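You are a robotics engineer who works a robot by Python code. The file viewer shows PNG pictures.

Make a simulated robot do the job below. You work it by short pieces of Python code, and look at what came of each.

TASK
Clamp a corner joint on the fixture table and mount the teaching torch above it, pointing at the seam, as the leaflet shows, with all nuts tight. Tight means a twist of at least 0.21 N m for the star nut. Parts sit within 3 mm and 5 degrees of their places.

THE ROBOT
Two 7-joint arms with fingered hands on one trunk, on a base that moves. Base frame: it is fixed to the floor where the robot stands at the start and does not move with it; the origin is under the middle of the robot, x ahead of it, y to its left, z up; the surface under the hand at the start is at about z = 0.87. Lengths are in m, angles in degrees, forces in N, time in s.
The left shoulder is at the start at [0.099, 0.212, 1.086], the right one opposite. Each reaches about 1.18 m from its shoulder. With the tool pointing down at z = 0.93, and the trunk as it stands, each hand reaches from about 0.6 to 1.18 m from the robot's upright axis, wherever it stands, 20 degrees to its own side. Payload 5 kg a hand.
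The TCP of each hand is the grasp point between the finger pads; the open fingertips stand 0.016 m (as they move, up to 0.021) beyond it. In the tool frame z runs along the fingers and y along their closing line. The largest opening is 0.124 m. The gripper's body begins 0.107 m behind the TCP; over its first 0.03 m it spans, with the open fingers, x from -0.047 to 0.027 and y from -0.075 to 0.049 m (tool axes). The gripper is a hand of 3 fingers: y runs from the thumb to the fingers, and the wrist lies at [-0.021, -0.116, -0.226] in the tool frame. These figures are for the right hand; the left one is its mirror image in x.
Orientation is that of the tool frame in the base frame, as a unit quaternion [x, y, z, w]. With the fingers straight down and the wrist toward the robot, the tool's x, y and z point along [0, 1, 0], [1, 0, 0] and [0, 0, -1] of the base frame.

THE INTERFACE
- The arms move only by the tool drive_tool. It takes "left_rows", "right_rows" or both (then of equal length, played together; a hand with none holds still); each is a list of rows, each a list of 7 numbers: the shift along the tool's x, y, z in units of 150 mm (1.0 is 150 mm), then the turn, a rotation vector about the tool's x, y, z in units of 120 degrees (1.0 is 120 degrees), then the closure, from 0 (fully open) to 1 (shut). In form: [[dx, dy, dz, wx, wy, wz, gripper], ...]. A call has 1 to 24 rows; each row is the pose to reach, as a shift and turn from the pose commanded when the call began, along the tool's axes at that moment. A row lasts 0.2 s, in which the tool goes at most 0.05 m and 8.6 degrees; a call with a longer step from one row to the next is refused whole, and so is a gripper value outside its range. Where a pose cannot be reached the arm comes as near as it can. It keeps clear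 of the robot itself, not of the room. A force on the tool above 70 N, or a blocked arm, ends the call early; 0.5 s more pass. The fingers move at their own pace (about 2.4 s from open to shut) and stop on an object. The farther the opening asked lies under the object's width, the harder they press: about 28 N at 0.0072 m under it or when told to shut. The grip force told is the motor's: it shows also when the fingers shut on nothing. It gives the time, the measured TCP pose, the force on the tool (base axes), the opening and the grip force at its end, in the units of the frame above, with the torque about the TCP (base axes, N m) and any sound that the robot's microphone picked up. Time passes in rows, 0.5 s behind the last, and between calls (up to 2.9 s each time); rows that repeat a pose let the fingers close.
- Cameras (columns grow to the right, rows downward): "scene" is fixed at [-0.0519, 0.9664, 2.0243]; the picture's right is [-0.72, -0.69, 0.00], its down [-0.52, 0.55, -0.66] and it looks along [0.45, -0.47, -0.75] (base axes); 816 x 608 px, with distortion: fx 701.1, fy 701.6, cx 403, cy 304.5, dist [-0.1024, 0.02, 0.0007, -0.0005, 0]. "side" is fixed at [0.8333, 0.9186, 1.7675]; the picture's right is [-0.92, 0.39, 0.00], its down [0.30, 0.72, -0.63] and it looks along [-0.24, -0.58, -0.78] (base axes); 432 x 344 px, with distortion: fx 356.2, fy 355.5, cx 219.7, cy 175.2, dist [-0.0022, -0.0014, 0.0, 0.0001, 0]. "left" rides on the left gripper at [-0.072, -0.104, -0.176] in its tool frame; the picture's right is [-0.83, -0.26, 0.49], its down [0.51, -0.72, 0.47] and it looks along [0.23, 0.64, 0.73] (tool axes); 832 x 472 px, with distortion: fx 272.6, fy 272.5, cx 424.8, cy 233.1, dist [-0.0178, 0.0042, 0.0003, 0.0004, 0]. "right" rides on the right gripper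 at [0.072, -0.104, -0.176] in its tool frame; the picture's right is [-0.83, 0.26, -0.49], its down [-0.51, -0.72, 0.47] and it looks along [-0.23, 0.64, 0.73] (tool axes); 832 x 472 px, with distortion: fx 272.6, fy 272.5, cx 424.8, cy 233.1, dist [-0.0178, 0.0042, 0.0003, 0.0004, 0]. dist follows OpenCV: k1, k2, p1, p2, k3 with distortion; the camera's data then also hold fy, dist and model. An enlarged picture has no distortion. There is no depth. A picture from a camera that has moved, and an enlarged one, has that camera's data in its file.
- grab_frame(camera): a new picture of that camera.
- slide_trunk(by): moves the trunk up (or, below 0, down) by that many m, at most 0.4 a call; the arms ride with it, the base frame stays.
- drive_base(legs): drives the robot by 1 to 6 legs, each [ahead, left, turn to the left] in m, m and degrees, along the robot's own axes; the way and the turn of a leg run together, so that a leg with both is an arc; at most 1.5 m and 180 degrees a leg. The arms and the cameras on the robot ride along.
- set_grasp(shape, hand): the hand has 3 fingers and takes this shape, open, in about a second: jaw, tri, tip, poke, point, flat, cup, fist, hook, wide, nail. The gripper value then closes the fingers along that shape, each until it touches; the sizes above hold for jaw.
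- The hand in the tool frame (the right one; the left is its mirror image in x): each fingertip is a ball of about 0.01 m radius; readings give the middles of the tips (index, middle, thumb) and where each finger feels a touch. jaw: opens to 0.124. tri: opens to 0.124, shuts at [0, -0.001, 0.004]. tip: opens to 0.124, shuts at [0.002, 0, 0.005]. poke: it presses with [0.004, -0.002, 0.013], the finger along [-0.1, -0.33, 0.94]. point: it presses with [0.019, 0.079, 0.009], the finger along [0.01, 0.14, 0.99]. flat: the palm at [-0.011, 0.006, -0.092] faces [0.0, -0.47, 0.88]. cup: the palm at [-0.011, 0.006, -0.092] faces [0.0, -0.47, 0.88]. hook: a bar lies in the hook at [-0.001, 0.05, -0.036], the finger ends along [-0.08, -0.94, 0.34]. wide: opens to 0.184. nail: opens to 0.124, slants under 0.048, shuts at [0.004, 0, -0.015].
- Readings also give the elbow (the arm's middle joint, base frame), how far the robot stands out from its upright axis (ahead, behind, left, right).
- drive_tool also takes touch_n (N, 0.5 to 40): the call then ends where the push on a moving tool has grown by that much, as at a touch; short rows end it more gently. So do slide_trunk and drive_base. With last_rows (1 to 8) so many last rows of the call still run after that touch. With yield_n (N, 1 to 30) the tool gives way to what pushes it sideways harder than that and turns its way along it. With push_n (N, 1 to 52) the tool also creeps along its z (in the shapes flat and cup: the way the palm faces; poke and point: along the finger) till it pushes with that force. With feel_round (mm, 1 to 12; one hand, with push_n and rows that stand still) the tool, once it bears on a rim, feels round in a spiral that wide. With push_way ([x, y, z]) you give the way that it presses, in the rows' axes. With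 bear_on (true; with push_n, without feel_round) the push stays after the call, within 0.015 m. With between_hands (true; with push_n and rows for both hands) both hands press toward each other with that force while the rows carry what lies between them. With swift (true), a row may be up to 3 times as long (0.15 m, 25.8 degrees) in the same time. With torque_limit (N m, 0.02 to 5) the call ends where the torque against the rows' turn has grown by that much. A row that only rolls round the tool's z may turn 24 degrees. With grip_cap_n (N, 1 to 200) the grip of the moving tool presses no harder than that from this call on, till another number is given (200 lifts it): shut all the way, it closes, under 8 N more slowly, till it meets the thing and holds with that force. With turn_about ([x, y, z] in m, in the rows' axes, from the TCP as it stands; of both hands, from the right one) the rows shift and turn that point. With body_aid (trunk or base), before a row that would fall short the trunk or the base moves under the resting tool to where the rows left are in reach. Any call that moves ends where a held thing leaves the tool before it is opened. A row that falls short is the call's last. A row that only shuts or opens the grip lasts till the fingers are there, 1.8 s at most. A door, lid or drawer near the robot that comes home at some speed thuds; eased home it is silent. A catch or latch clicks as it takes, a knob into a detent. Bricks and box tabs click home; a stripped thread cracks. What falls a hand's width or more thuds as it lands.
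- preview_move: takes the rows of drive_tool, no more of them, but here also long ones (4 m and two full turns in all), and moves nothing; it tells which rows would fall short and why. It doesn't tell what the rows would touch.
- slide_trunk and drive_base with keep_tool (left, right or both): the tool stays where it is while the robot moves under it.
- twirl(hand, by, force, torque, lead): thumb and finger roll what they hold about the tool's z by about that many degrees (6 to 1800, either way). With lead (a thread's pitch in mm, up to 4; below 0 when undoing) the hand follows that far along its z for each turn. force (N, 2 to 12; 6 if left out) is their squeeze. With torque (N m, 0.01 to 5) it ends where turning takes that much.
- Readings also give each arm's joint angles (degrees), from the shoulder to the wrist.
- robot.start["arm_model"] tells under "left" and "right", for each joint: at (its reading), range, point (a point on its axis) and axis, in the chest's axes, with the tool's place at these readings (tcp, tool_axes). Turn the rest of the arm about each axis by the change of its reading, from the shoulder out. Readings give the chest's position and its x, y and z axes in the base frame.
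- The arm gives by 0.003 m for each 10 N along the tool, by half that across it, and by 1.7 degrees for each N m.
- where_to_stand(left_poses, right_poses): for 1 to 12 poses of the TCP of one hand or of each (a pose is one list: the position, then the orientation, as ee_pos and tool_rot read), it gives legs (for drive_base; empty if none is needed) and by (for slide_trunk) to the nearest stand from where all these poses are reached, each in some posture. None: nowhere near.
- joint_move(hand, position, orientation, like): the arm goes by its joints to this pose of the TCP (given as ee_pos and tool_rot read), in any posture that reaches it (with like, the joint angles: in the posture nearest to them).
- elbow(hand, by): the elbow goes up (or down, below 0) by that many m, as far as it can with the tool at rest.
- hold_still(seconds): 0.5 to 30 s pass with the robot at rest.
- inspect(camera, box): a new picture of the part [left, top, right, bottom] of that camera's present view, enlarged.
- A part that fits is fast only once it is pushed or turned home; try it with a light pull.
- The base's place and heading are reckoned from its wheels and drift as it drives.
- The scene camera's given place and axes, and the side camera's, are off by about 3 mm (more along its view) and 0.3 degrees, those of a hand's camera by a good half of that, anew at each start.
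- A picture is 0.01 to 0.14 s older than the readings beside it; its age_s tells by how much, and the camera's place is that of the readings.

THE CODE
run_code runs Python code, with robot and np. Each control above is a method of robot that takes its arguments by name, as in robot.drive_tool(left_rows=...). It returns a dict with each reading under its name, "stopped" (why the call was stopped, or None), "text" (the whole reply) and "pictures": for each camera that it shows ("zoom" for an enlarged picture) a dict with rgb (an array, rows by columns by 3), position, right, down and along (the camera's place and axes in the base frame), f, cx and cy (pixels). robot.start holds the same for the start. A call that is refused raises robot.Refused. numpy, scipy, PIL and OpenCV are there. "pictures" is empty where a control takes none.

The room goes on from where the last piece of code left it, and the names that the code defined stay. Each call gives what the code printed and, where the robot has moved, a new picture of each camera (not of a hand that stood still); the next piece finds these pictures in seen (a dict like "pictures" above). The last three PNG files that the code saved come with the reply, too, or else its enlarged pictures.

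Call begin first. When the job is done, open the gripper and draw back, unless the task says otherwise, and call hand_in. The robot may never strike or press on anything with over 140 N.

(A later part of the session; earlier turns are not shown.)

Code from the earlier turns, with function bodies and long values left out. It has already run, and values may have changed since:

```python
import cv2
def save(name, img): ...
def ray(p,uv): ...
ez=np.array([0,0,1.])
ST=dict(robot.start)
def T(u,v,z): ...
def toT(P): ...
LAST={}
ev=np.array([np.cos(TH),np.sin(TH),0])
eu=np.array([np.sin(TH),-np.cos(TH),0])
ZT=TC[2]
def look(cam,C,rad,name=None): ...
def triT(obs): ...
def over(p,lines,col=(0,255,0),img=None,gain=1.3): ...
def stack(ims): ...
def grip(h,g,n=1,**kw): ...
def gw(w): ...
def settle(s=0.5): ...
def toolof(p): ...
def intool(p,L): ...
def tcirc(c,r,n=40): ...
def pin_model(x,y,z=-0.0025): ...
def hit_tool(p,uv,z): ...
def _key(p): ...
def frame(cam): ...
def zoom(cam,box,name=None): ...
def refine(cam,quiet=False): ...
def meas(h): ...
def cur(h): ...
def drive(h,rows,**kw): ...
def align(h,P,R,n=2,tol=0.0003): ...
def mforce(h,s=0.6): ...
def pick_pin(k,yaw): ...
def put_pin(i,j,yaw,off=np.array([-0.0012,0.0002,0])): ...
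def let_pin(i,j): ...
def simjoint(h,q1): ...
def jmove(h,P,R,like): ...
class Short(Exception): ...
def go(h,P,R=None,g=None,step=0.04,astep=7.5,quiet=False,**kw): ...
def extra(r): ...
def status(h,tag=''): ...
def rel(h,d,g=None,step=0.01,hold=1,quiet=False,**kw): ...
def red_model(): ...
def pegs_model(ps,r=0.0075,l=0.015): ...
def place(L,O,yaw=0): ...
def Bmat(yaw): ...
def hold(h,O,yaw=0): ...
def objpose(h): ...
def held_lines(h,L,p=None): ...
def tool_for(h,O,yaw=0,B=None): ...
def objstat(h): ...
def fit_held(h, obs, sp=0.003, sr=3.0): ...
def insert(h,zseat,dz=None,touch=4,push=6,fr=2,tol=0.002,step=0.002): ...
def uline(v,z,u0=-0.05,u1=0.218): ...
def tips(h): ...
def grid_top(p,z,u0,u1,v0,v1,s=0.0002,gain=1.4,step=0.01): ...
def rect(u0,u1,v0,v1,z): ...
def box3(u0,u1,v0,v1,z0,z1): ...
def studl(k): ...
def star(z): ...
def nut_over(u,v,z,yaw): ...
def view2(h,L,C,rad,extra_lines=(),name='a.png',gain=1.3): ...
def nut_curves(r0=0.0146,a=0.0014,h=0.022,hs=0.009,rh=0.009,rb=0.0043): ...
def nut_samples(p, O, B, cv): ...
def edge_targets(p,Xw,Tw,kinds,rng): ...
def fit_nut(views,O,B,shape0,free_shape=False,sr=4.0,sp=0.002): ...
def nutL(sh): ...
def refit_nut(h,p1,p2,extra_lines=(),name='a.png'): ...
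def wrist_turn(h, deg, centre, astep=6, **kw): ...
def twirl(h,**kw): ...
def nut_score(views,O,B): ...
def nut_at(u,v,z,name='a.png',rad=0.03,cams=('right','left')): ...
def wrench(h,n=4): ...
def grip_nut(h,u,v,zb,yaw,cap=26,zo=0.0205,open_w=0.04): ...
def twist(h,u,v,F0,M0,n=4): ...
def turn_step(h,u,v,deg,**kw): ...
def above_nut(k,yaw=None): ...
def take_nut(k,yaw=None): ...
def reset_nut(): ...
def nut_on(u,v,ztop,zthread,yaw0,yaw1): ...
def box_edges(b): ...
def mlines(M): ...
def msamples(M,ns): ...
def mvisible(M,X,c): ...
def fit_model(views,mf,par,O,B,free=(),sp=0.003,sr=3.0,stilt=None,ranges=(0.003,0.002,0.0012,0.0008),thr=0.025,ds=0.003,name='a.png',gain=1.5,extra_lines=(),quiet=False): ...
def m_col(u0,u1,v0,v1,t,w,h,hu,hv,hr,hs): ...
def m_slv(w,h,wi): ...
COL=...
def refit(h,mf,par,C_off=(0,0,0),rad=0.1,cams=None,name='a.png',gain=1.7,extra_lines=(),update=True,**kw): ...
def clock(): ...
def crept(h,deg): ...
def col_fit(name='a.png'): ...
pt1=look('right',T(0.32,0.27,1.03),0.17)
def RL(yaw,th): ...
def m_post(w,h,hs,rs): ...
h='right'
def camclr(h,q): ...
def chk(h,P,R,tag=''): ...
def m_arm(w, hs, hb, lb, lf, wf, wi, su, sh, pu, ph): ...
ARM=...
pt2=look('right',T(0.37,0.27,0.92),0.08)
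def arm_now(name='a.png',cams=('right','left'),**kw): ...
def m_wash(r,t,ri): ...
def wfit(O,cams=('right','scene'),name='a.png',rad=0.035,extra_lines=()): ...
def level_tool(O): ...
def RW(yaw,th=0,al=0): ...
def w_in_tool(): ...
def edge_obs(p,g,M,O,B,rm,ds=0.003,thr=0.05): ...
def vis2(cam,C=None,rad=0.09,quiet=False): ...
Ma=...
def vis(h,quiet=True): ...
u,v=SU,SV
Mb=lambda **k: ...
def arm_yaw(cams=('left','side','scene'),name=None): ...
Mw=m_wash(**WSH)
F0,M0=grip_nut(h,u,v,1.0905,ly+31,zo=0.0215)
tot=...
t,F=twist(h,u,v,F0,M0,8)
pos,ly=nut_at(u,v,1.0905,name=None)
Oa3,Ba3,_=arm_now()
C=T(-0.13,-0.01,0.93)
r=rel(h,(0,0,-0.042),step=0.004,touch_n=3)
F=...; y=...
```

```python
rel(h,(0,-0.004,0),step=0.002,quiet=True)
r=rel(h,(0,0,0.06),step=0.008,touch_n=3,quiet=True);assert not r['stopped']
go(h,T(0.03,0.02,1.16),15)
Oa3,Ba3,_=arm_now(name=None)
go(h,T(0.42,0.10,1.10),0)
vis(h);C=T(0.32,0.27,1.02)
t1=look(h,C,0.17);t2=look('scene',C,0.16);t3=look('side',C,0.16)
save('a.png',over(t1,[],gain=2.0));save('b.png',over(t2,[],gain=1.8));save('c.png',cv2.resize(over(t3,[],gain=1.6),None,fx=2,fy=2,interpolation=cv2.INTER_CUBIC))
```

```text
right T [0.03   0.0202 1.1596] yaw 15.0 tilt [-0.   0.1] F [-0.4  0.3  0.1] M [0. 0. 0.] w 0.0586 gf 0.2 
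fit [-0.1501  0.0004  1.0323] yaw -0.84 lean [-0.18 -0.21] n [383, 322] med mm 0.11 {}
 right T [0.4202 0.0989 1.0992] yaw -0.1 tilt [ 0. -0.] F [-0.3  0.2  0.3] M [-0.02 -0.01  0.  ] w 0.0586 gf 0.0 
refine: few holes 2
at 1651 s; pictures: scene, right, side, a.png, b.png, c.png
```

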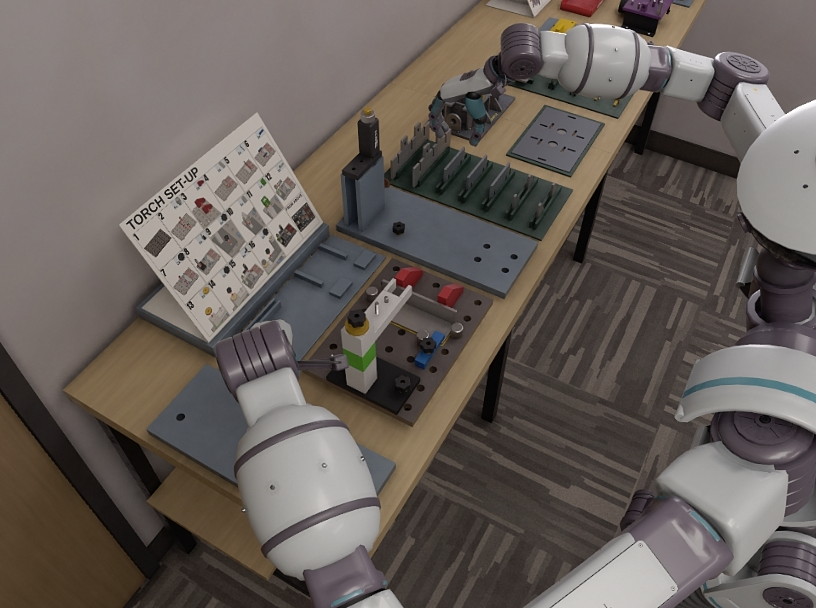

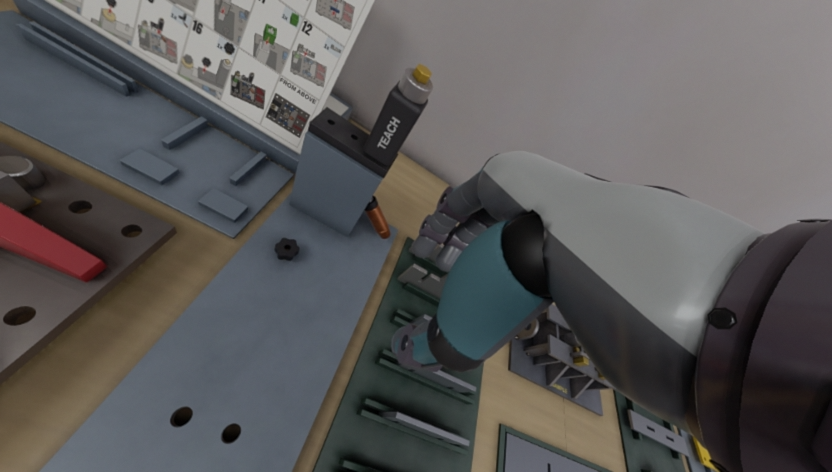

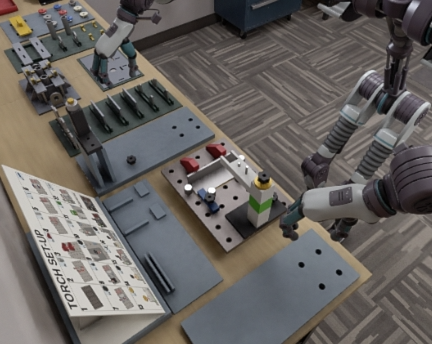

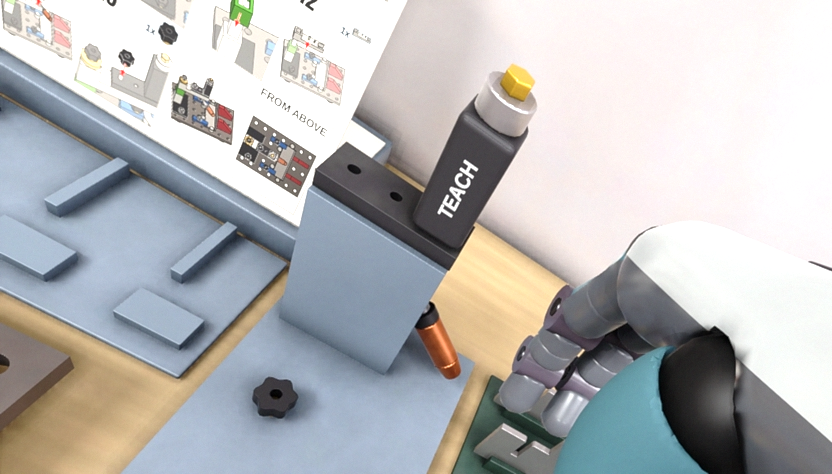

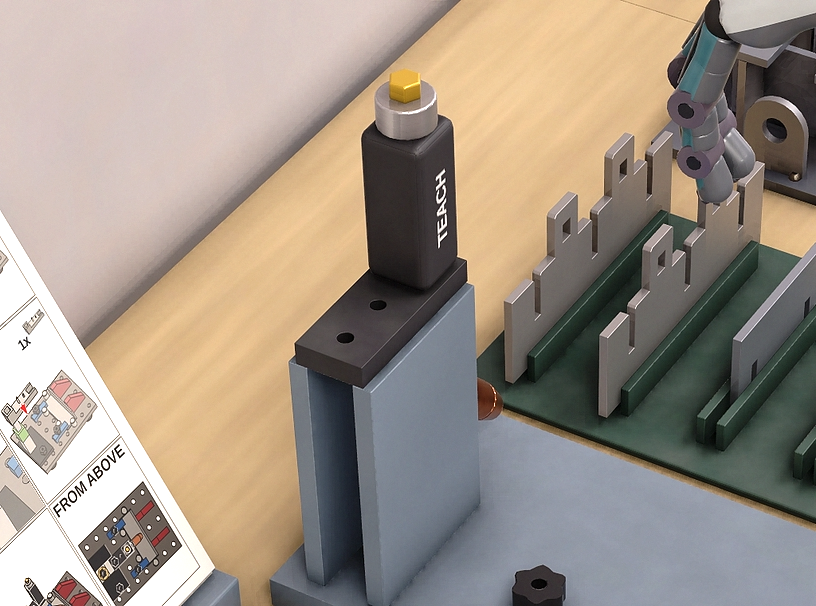

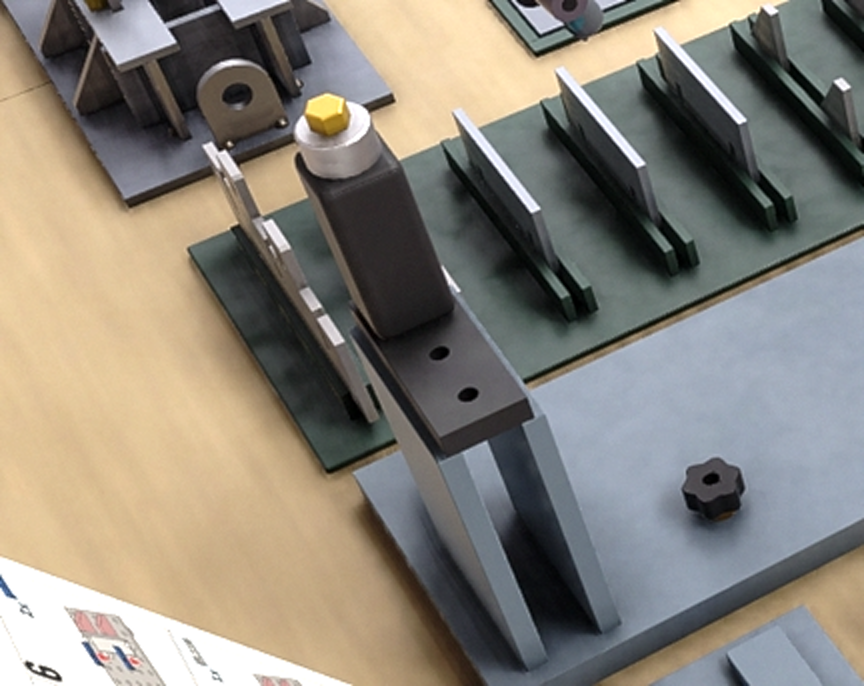

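```python
for k,o in {'h1':[(t1,(354,169)),(t2,(345,338)),(t3,(234,197))],'h2':[(t1,(396,196)),(t2,(378,305)),(t3,(220,176.5))],
 'NL':[(t1,(316,168)),(t2,(359,367)),(t3,(264,199))],'FL':[(t1,(346,143)),(t2,(294,343)),(t3,(220,218.5))],'NR':[(t1,(456,254)),(t2,(467,261))],
 'NLb':[(t1,(314,184)),(t2,(360,388))],'top':[(t1,(518,78)),(t2,(405,78)),(t3,(163,54))],'hNLb':[(t1,(414,222)),(t2,(424,290))],'hNLt':[(t1,(465,115)),(t2,(421,160))],
 'wallNLt':[(t1,(308,191)),(t2,(372,392))],'wallNRt':[(t1,(444,274)),(t2,(473,286))]}.items():print(k,triT(o))
for nm,p,uv in(('tip',t1,(453,374)),('nozzle root',t1,(428,322)),('tip pt1',pt1,(425,346))):
    d=ray(p,np.array([uv],float))[0];o=np.array(p['position']);s=(0.275-toT(o)[1])/(d@ev);print(nm,toT(o+d*s))
save('a.png',over(pt2,[],gain=2.0))
```

```text
h1 (array([0.2608, 0.2743, 1.0389]), array([0.4, 0.3, 0.4]))
h2 (array([0.2926, 0.2741, 1.0391]), array([0.2, 0.4, 0.3]))
NL (array([0.2438, 0.2543, 1.0388]), array([0.3, 0.8, 0.7]))
FL (array([0.2444, 0.2949, 1.0381]), array([0.9, 0.7, 0.2]))
NR (array([0.3471, 0.2521, 1.042 ]), array([1.2, 1.2]))
NLb (array([0.2447, 0.2554, 1.0248]), array([0.1, 0.1]))
top (array([0.3283, 0.274 , 1.1556]), array([1.7, 1.6, 0.5]))
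hNLb (array([0.3127, 0.2575, 1.0424]), array([0.2, 0.2]))
hNLt (array([0.3123, 0.256 , 1.1265]), array([1.9, 1.9]))
wallNLt (array([0.2452, 0.2479, 1.0242]), array([0.7, 0.7]))
wallNRt (array([0.3475, 0.2483, 1.0252]), array([0.1, 0.1]))
tip [0.4041 0.275  0.8912]
nozzle root [0.3572 0.275  0.9392]
tip pt1 [0.4051 0.275  0.8893]
at 1651 s; pictures: a.png
```

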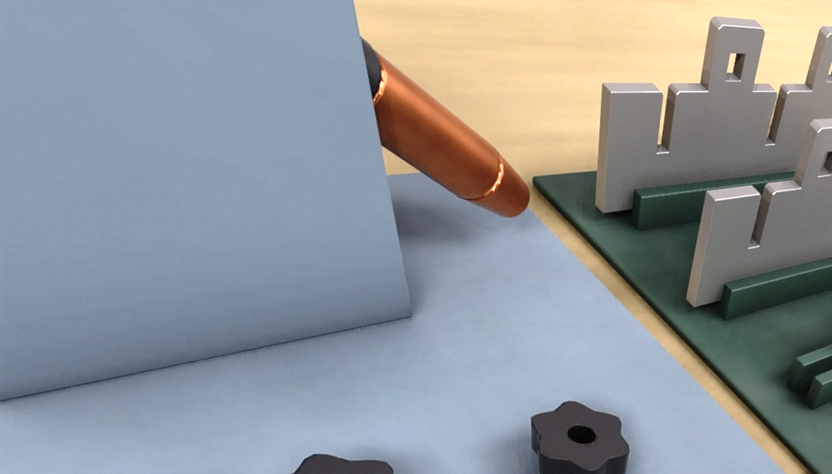

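```python
def m_torch(u0,u1,w,t,pu,hr,cu,cr,cz):
    return dict(boxes=[(u0,u1,-w,w,0,t)],occ=[(cu-0.018,cu+0.018,-0.018,0.018,t-0.001,0.102),(cu-0.011,cu+0.011,-0.011,0.011,0.1,cz-0.001),(cu-0.007,cu+0.007,-0.007,0.007,0.1,0.129)],
                curves=[tcirc((0,0,t),hr),tcirc((pu,0,t),hr),tcirc((cu,0,cz),cr,60)])
TOR=dict(u0=-0.0165,u1=0.087,w=0.020,t=0.014,pu=0.032,hr=0.0044,cu=0.069,cr=0.016,cz=0.118)
for z in(1.105,1.26):chk(h,T(0.33,0.2745,z),0)
chk(h,T(0.03,0,1.22),0);chk(h,T(-0.018,0,1.136),0)
go(h,T(0.35,0.20,1.21),0,g=gw(0.056))
vis(h);C=T(0.30,0.275,1.07)
t1=look(h,C,0.10);t2=look('scene',C,0.09);t3=look('side',C,0.1)
Ot,Bt_,TOR=fit_model([t1,t2,t3],m_torch,TOR,T(0.2608,0.2745,1.025),Bmat(0),free=list(TOR),stilt=0.2,gain=2.0)
```

```text
right [0.33  0.274 1.105] err 0.0000 margin 48 [104.  42. -71.  69.  64. -67.  27.] elbow [ 0.5  -0.25  1.25] cam (np.float64(-0.04), np.float64(0.099))
 right [0.33  0.274 1.26 ] err 0.0000 margin 38 [116.  39. -71.  63.  69. -77.  22.] elbow [ 0.48 -0.24  1.33] cam (np.float64(-0.027), np.float64(0.103))
 right [ 0.03 -0.    1.22] err 0.0000 margin 27 [126.  38. -86. 115.  69. -88.  77.] elbow [ 0.47 -0.24  1.39] cam (np.float64(-0.088), np.float64(0.06))
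 right [-0.018 -0.     1.136] err 0.0000 margin 28 [119.  33. -89. 115.  61. -87.  83.] elbow [ 0.44 -0.21  1.35] cam (np.float64(-0.093), np.float64(0.052))
 right T [0.3508 0.1993 1.21  ] yaw -0.1 tilt [-0. -0.] F [0.3 0.4 0.4] M [0.02 0.01 0.01] w 0.0558 gf 0.0 
refine: no holes
fit [0.2624 0.2749 1.0243] yaw -0.07 lean [-0.61  0.06] n [157, 170, 174] med mm 0.17 {'u0': np.float64(-0.0169), 'u1': np.float64(0.0884), 'w': np.float64(0.0207), 't': np.float64(0.0138), 'pu': np.float64(0.0318), 'hr': np.float64(0.0043), 'cu': np.float64(0.0686), 'cr': np.float64(0.0157), 'cz': np.float64(0.1209)}
at 1652 s; pictures: scene, right, side, a.png
```

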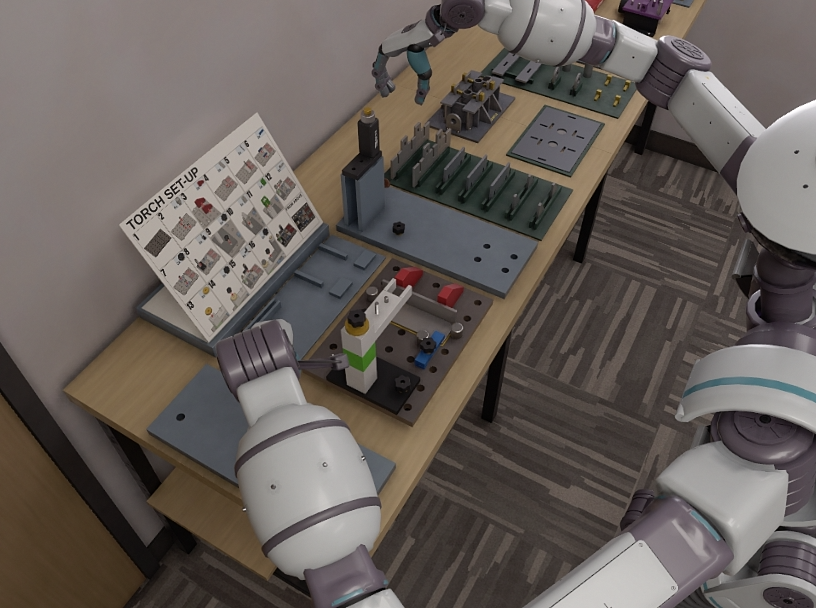

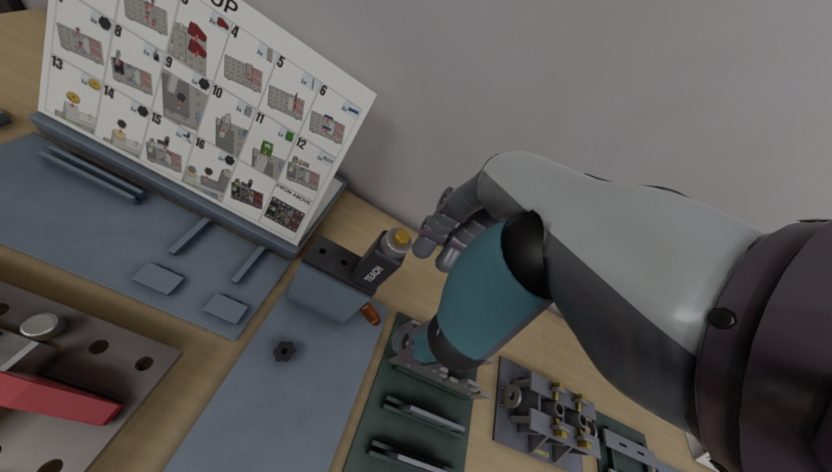

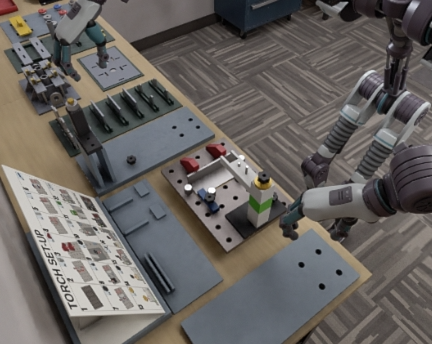

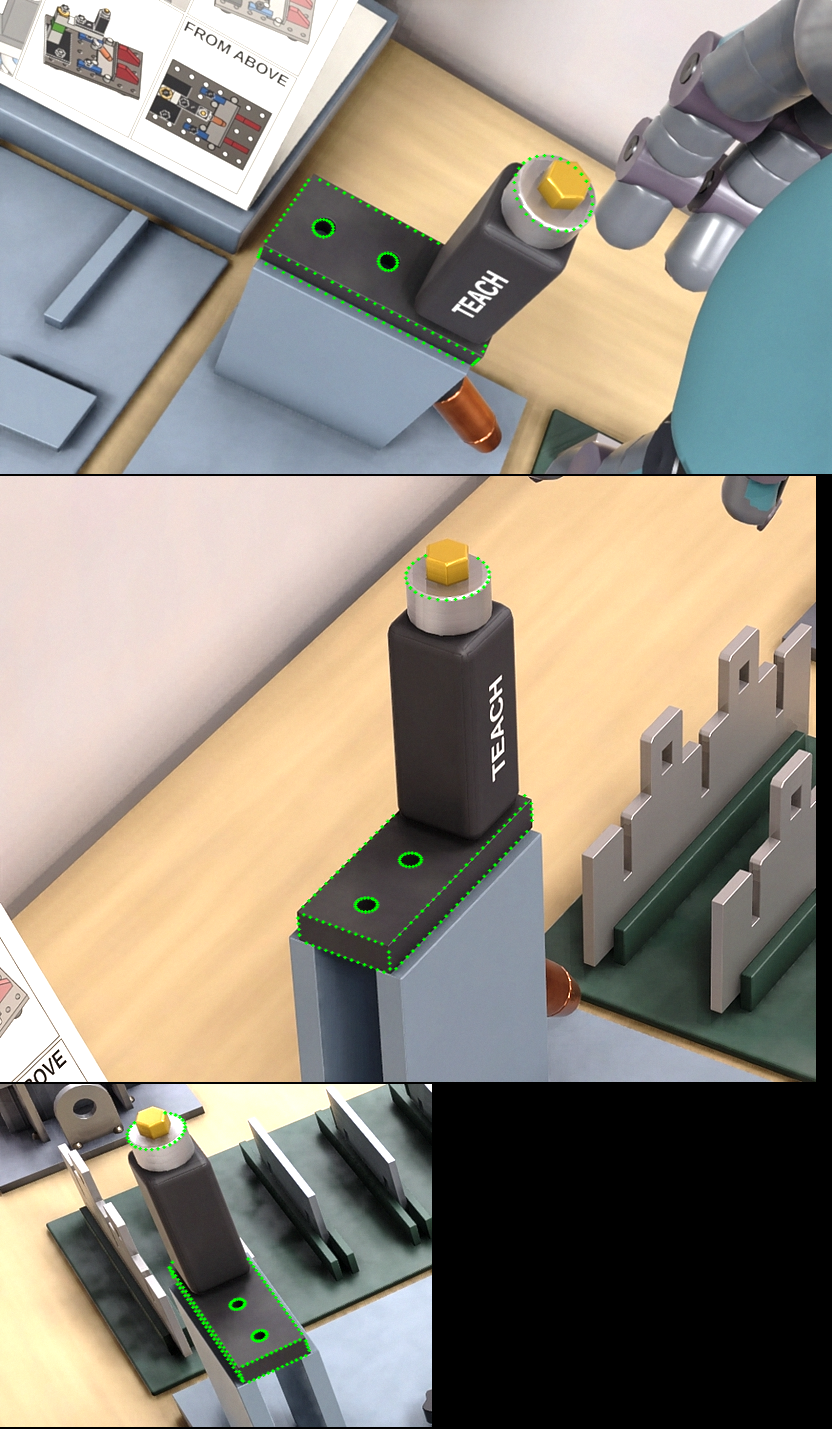

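```python
Cg=T(0.330,0.2755,1.105)
go(h,Cg+ez*0.10,0,step=0.02,quiet=True);go(h,Cg+ez*0.07,0,step=0.01)
p=look(h,T(0.30,0.275,1.08),0.085);O1,B1,_=fit_model([p],m_torch,TOR,Ot,Bt_,stilt=0.3,gain=2.0,name='b.png')
Pt,Rt=toolof(p);d=O1+B1@np.array([TOR['cu'],0.0005,0.081])-Pt;d=np.array([d@eu,d@ev,d[2]]);print(d)
assert np.abs(d[:2]).max()<0.004
rel(h,(d[0],d[1],0),quiet=True)
r=rel(h,(0,0,-0.07),step=0.004,touch_n=3);assert not r['stopped']
F0,M0=wrench(h,4)
grip(h,1.0,4,grip_cap_n=30);status(h);print(ST['right_fingertips'],LAST['r'].get('right_touch'))
hold(h,Ot,0)
rel(h,(0,0,0.005),step=0.002);F,M=wrench(h,4);print(F-F0,M-M0)
_=refit(h,m_torch,TOR,(0.04,0,0.05),[0.09,0.085,0.1],cams=['right','scene','side'],gain=2.0)
```

```text
right T [0.33   0.2754 1.1749] yaw -0.0 tilt [-0. -0.] F [ 0.8  0.6 -0.5] M [0.   0.05 0.  ] w 0.0558 gf 0.1 
fit [0.2623 0.2745 1.0265] yaw -0.01 lean [-0.66  0.05] n [160] med mm 0.10 {}
[ 0.      0.0007 -0.0672]
 right T [0.33   0.2762 1.1046] yaw -0.0 tilt [-0. -0.] F [ 0.4 -1.3 -0.2] M [ 0.02 -0.04  0.02] w 0.0558 gf 0.0 
 right T [0.33   0.2762 1.1046] yaw -0.0 tilt [-0. -0.] F [-0.1  0.3 -0.1] M [ 0.1   0.06 -0.05] w 0.0297 gf 27.7 
[[0.0126, 0.0251, 0.0053], [-0.0122, 0.0246, 0.004], [0.0006, -0.0272, 0.0031]] [[0.0132, 0.0179, 0.0057], [-0.0137, 0.0182, 0.0046], [0.0, -0.02, 0.0035]]
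 right T [0.33   0.2762 1.1096] yaw -0.0 tilt [-0. -0.] F [ 0.2 -0.1 -5.1] M [0.04 0.01 0.  ] w 0.0292 gf 28.1 
[-0.1304  0.2972 -4.97  ] [ 0.0297  0.0056 -0.01  ]
refine: no holes
fit [0.2625 0.2727 1.0271] yaw 0.88 lean [-0.7   0.31] n [141, 170, 172] med mm 0.12 {}
at 1667 s; pictures: scene, right, side, b.png, a.png
```

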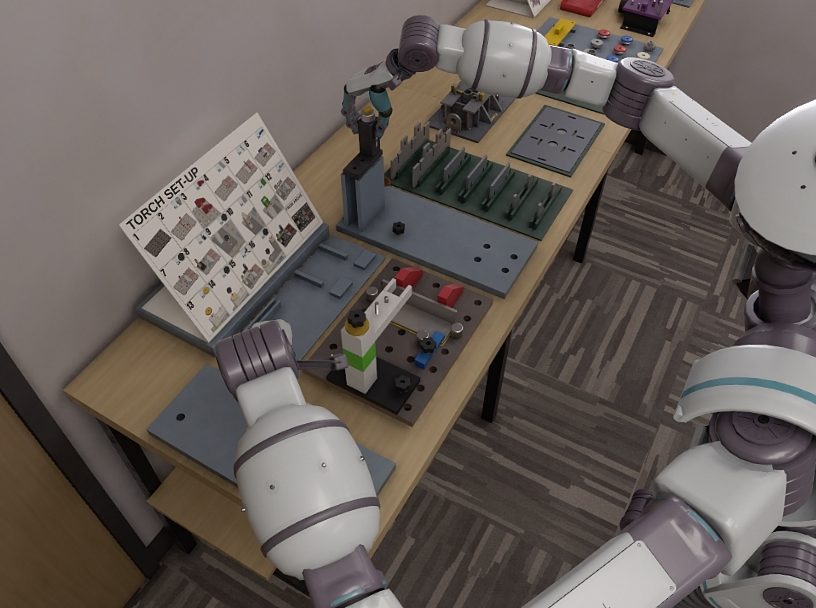

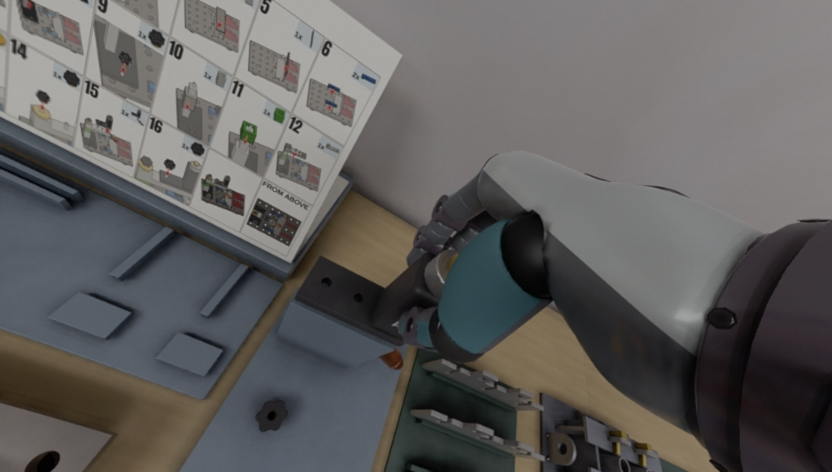

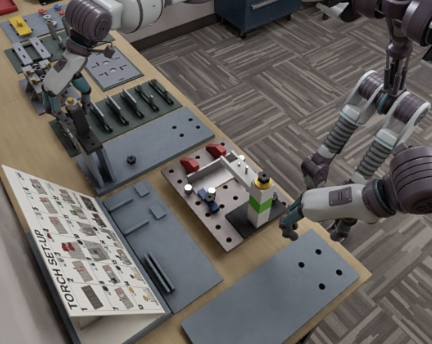

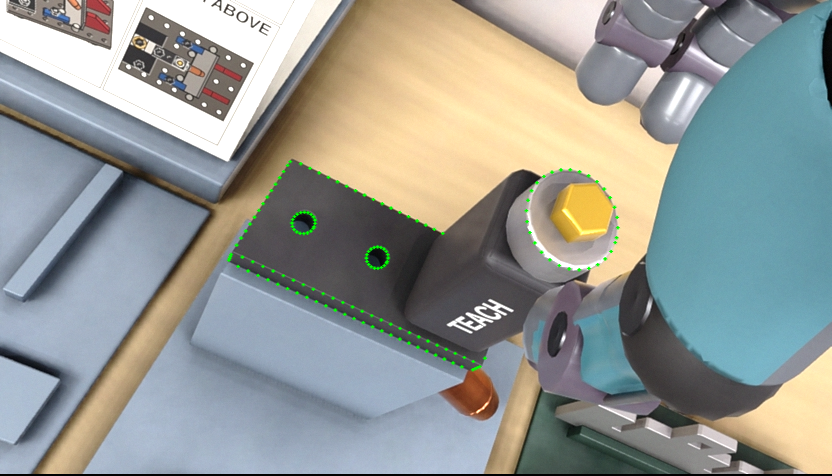

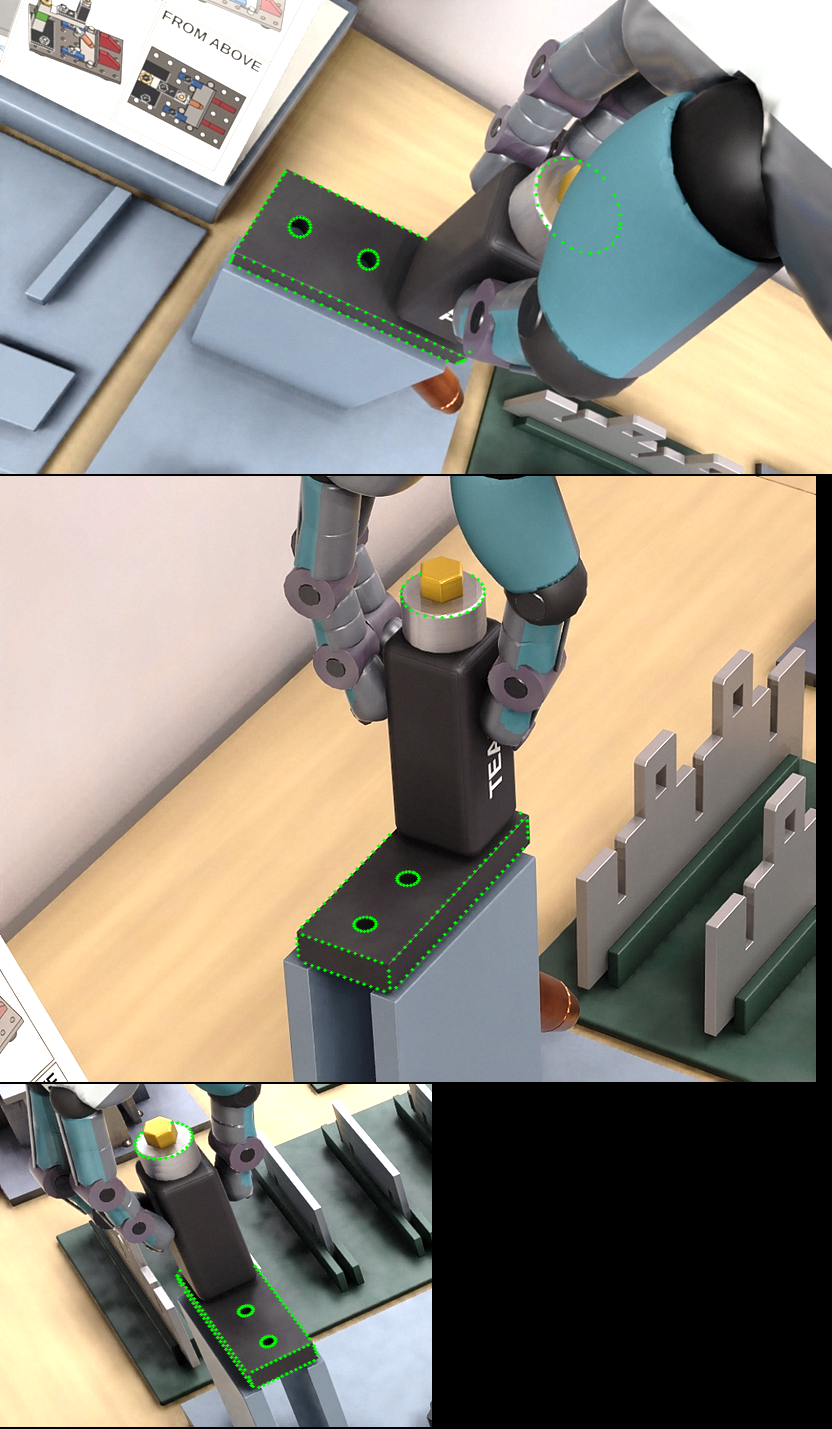

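```python
r=rel(h,(0,0,0.08),step=0.004,touch_n=4);assert not r['stopped']
r=rel(h,(0,0,0.085),step=0.004,touch_n=4);assert not r['stopped']
go(h,T(0.25,0.08,1.27),0,step=0.025)
ya=-0.84
P,R=tool_for(h,T(-0.025,-0.001,1.14),ya);go(h,P+ez*0.03+eu*0.05,R,step=0.025);go(h,P,R,step=0.015);print(ST['right_joint angles'])
go('left',T(-0.27,-0.10,1.12),-35);print(ST['left_joint angles'])
al=[Oa3+l@Ba3.T for l in mlines(m_arm(**ARM))]
_=refit(h,m_torch,TOR,(0.03,0,-0.02),[0.11,0.12],gain=1.8,ranges=(0.005,0.003,0.002,0.0012,0.0008),extra_lines=al)
```

```text
right T [0.3298 0.276  1.1896] yaw -0.1 tilt [-0. -0.] F [ 0.2  0.  -5.2] M [0.   0.01 0.01] w 0.0289 gf 27.8 
 right T [0.3296 0.2761 1.2742] yaw -0.1 tilt [-0.1 -0. ] F [-0.1 -0.2 -4.8] M [ 0.02  0.04 -0.02] w 0.0282 gf 27.9 
 right T [0.2504 0.0802 1.27  ] yaw -0.1 tilt [-0.  0.] F [-0.1  0.4 -5.4] M [-0.05  0.    0.03] w 0.0282 gf 28.0 
 right T [ 0.0938 -0.0003  1.2514] yaw -1.7 tilt [-0.8  0.2] F [ 0.9  0.8 -5.2] M [ 0.02 -0.01  0.01] w 0.0279 gf 27.8 
 right T [ 0.0434 -0.0001  1.222 ] yaw -1.7 tilt [-0.7  0.3] F [ 0.1  0.6 -4.5] M [-0.02  0.04  0.  ] w 0.0281 gf 28.3 
[117.6, 38.3, -75.7, 115.9, 64.8, -94.9, 75.0]
 left T [-0.2702 -0.0996  1.1198] yaw -35.1 tilt [ 0.1 -0.1] F [-0.9 -0.6 -0.1] M [-0.01  0.   -0.02] w 0.0623 gf 0.0 
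[90.1, 75.8, -57.5, 128.5, 82.0, -66.2, 17.7]
fit [-0.0257 -0.001   1.1437] yaw -0.54 lean [1.33 0.43] n [143, 138] med mm 0.13 {}
at 1684 s; pictures: scene, right, left, side, a.png
```

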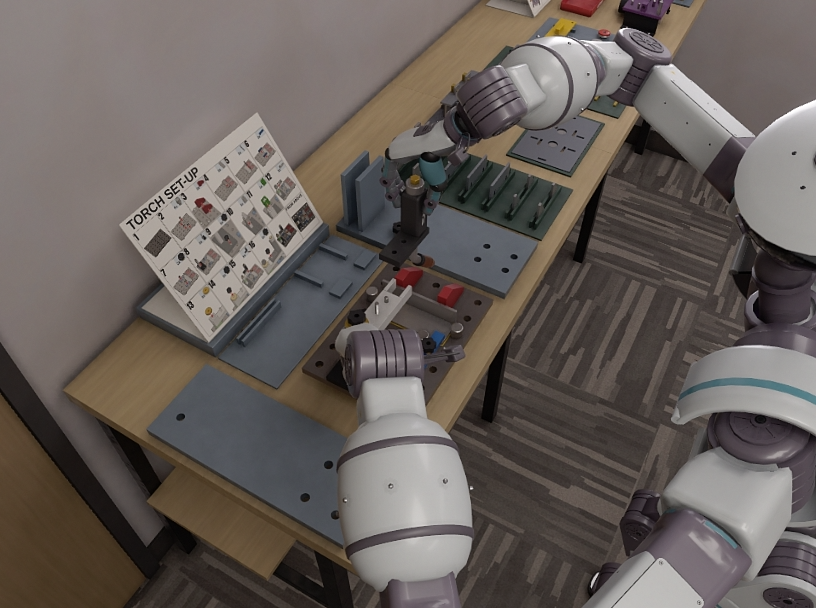

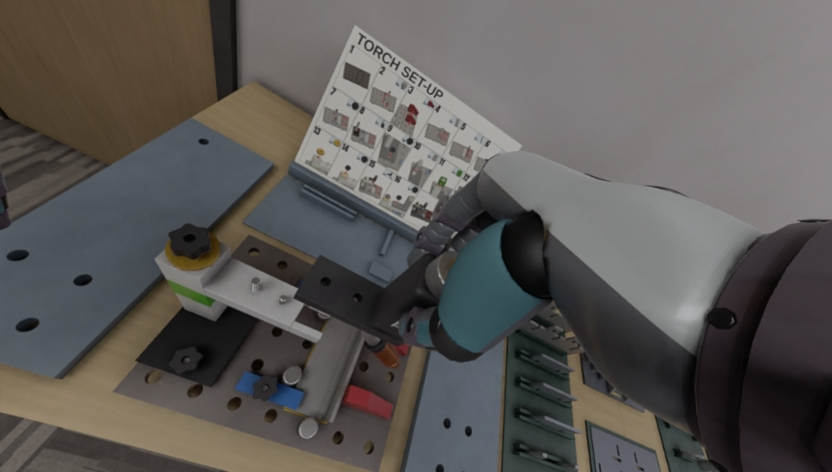

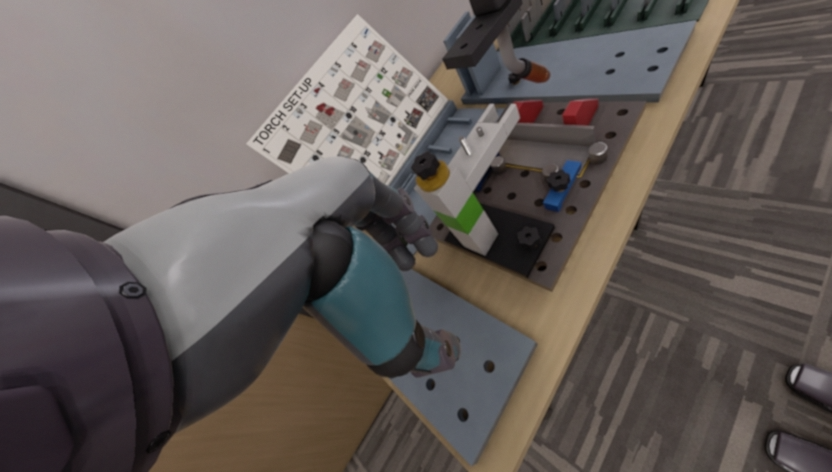

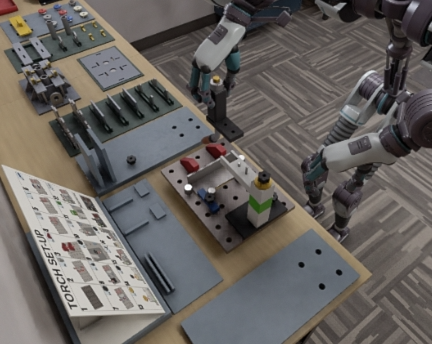

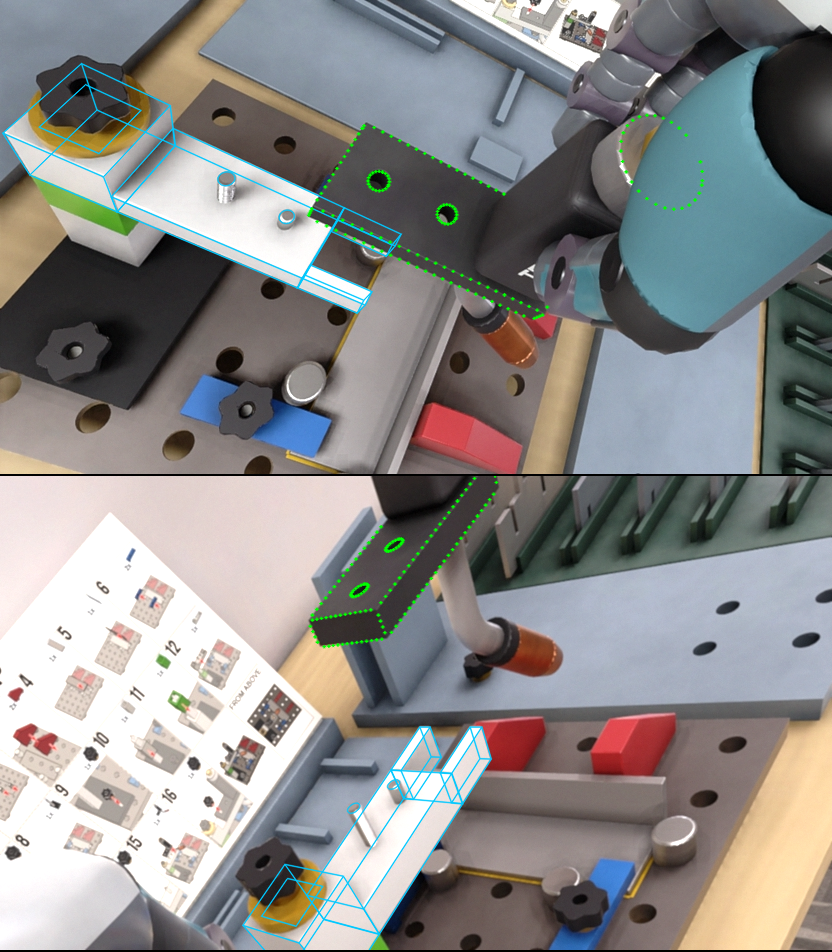

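```python
h='right';status(h);objstat(h);print(ST['clock'],LAST['r'].get('right_touch'))
O,B=objpose(h)
C=O+B@np.array([0.11,0,-0.10])
n1=look('right',C,0.05);n2=look('left',C,0.06);n3=look('scene',C,0.05)
def cone(a,b,r0,r1):
    a=np.array(a);b=np.array(b);d=(b-a)/np.linalg.norm(b-a);e1=np.array([0,1.,0]);e2=np.cross(d,e1);t=np.linspace(0,2*np.pi,30)
    return [c+r*(np.outer(np.cos(t),e1)+np.outer(np.sin(t),e2)) for c,r in((a,r0),(b,r1))]
NOZ=cone((0.093,0,-0.084),(0.134,0,-0.125),0.0115,0.0105)+cone((0.134,0,-0.125),(0.143,0,-0.134),0.0105,0.0065)[1:]+[tcirc((0.069,0,-0.03),0.008)]
save('a.png',stack([over(p,[O+l@B.T for l in NOZ],gain=1.5) for p in(n1,n2)]));save('b.png',over(n3,[O+l@B.T for l in NOZ],gain=1.5))
```

```text
right T [0.0435 0.0001 1.2228] yaw -1.5 tilt [-0.8  0.4] F [ 0.   0.5 -4.5] M [-0.02  0.01  0.01] w 0.0281 gf 27.7 
  obj [-0.0257 -0.001   1.1437] yaw -0.54 up leans (u,v) [1.33 0.43]
1684.3 [[0.012, 0.0181, 0.0058], [-0.0132, 0.0173, 0.0051], [-0.0004, -0.0198, 0.0043]]
at 1684 s; pictures: a.png, b.png
```

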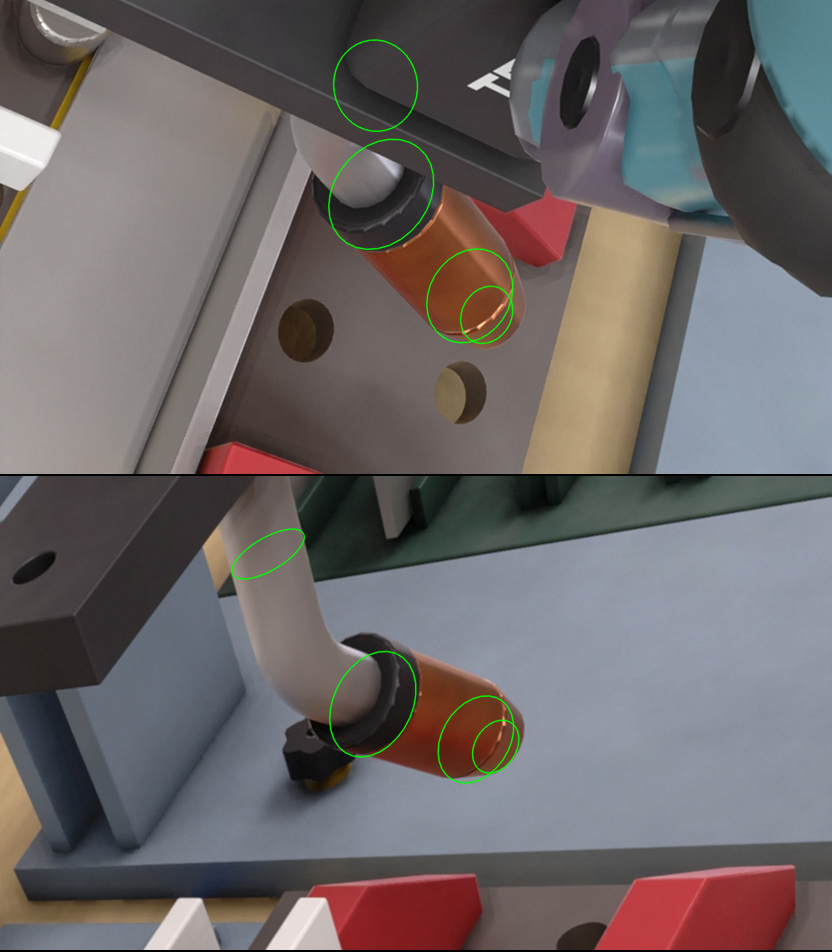

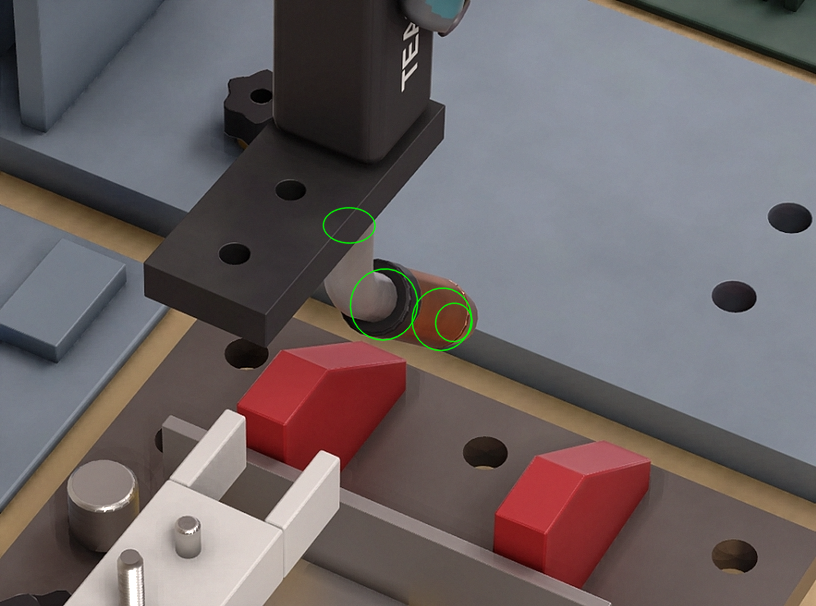

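```python
def torch_fit(name='a.png',**kw):
    O,B,_=refit(h,m_torch,TOR,(0.02,0,0.0),[0.075,0.085],gain=1.8,extra_lines=al,name=name,**kw)
    S=Oa3+Ba3@np.array([ARM['su'],0,ARM['sh']]);Pn=Oa3+Ba3@np.array([ARM['pu'],0,ARM['ph']])
    d1=toT(S)-toT(O);d2=toT(Pn)-toT(O+B@np.array([TOR['pu'],0,0]))
    print('   to stud',np.round(d1*1000,1),'to pin',np.round(d2*1000,1),'t',ST['clock'])
    return O,B,d1,d2
S=toT(Oa3+Ba3@np.array([ARM['su'],0,ARM['sh']]));print(S)
P,R=tool_for(h,T(-0.035,-0.0013,1.103),ya);r=go(h,P,R,step=0.005,astep=1,touch_n=3);assert not r['stopped']
O,B,d1,d2=torch_fit(None,ranges=(0.004,0.003,0.002,0.0012,0.0008))
P,R=tool_for(h,T(S[0],S[1],1.103),ya);r=go(h,P,R,step=0.004,astep=1,touch_n=3);assert not r['stopped']
O,B,d1,d2=torch_fit()
```

```text
[-0.0876 -0.0007  1.0833]
 right T [ 0.0324 -0.0013  1.1835] yaw -1.9 tilt [0.6 0.8] F [-0.5 -0.4 -5.4] M [-0.01 -0.01  0.02] w 0.0284 gf 28.1 
fit [-0.035  -0.0001  1.1017] yaw -2.19 lean [-0.96 -0.26] n [140, 146] med mm 0.11 {}
   to stud [-52.6  -0.6 -18.5] to pin [-52.5   0.2 -34. ] t 1686.7
 right T [-0.0192  0.      1.1833] yaw -0.7 tilt [-0.1  0.4] F [ 0.7  1.  -5.7] M [-0.03  0.04  0.  ] w 0.0284 gf 28.3 
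fit [-0.0871 -0.002   1.1039] yaw -0.11 lean [-0.29 -0.54] n [142, 146] med mm 0.11 {}
   to stud [ -0.5   1.3 -20.7] to pin [ -0.4   1.  -35.9] t 1689.7
at 1690 s; pictures: scene, right, side, a.png
```

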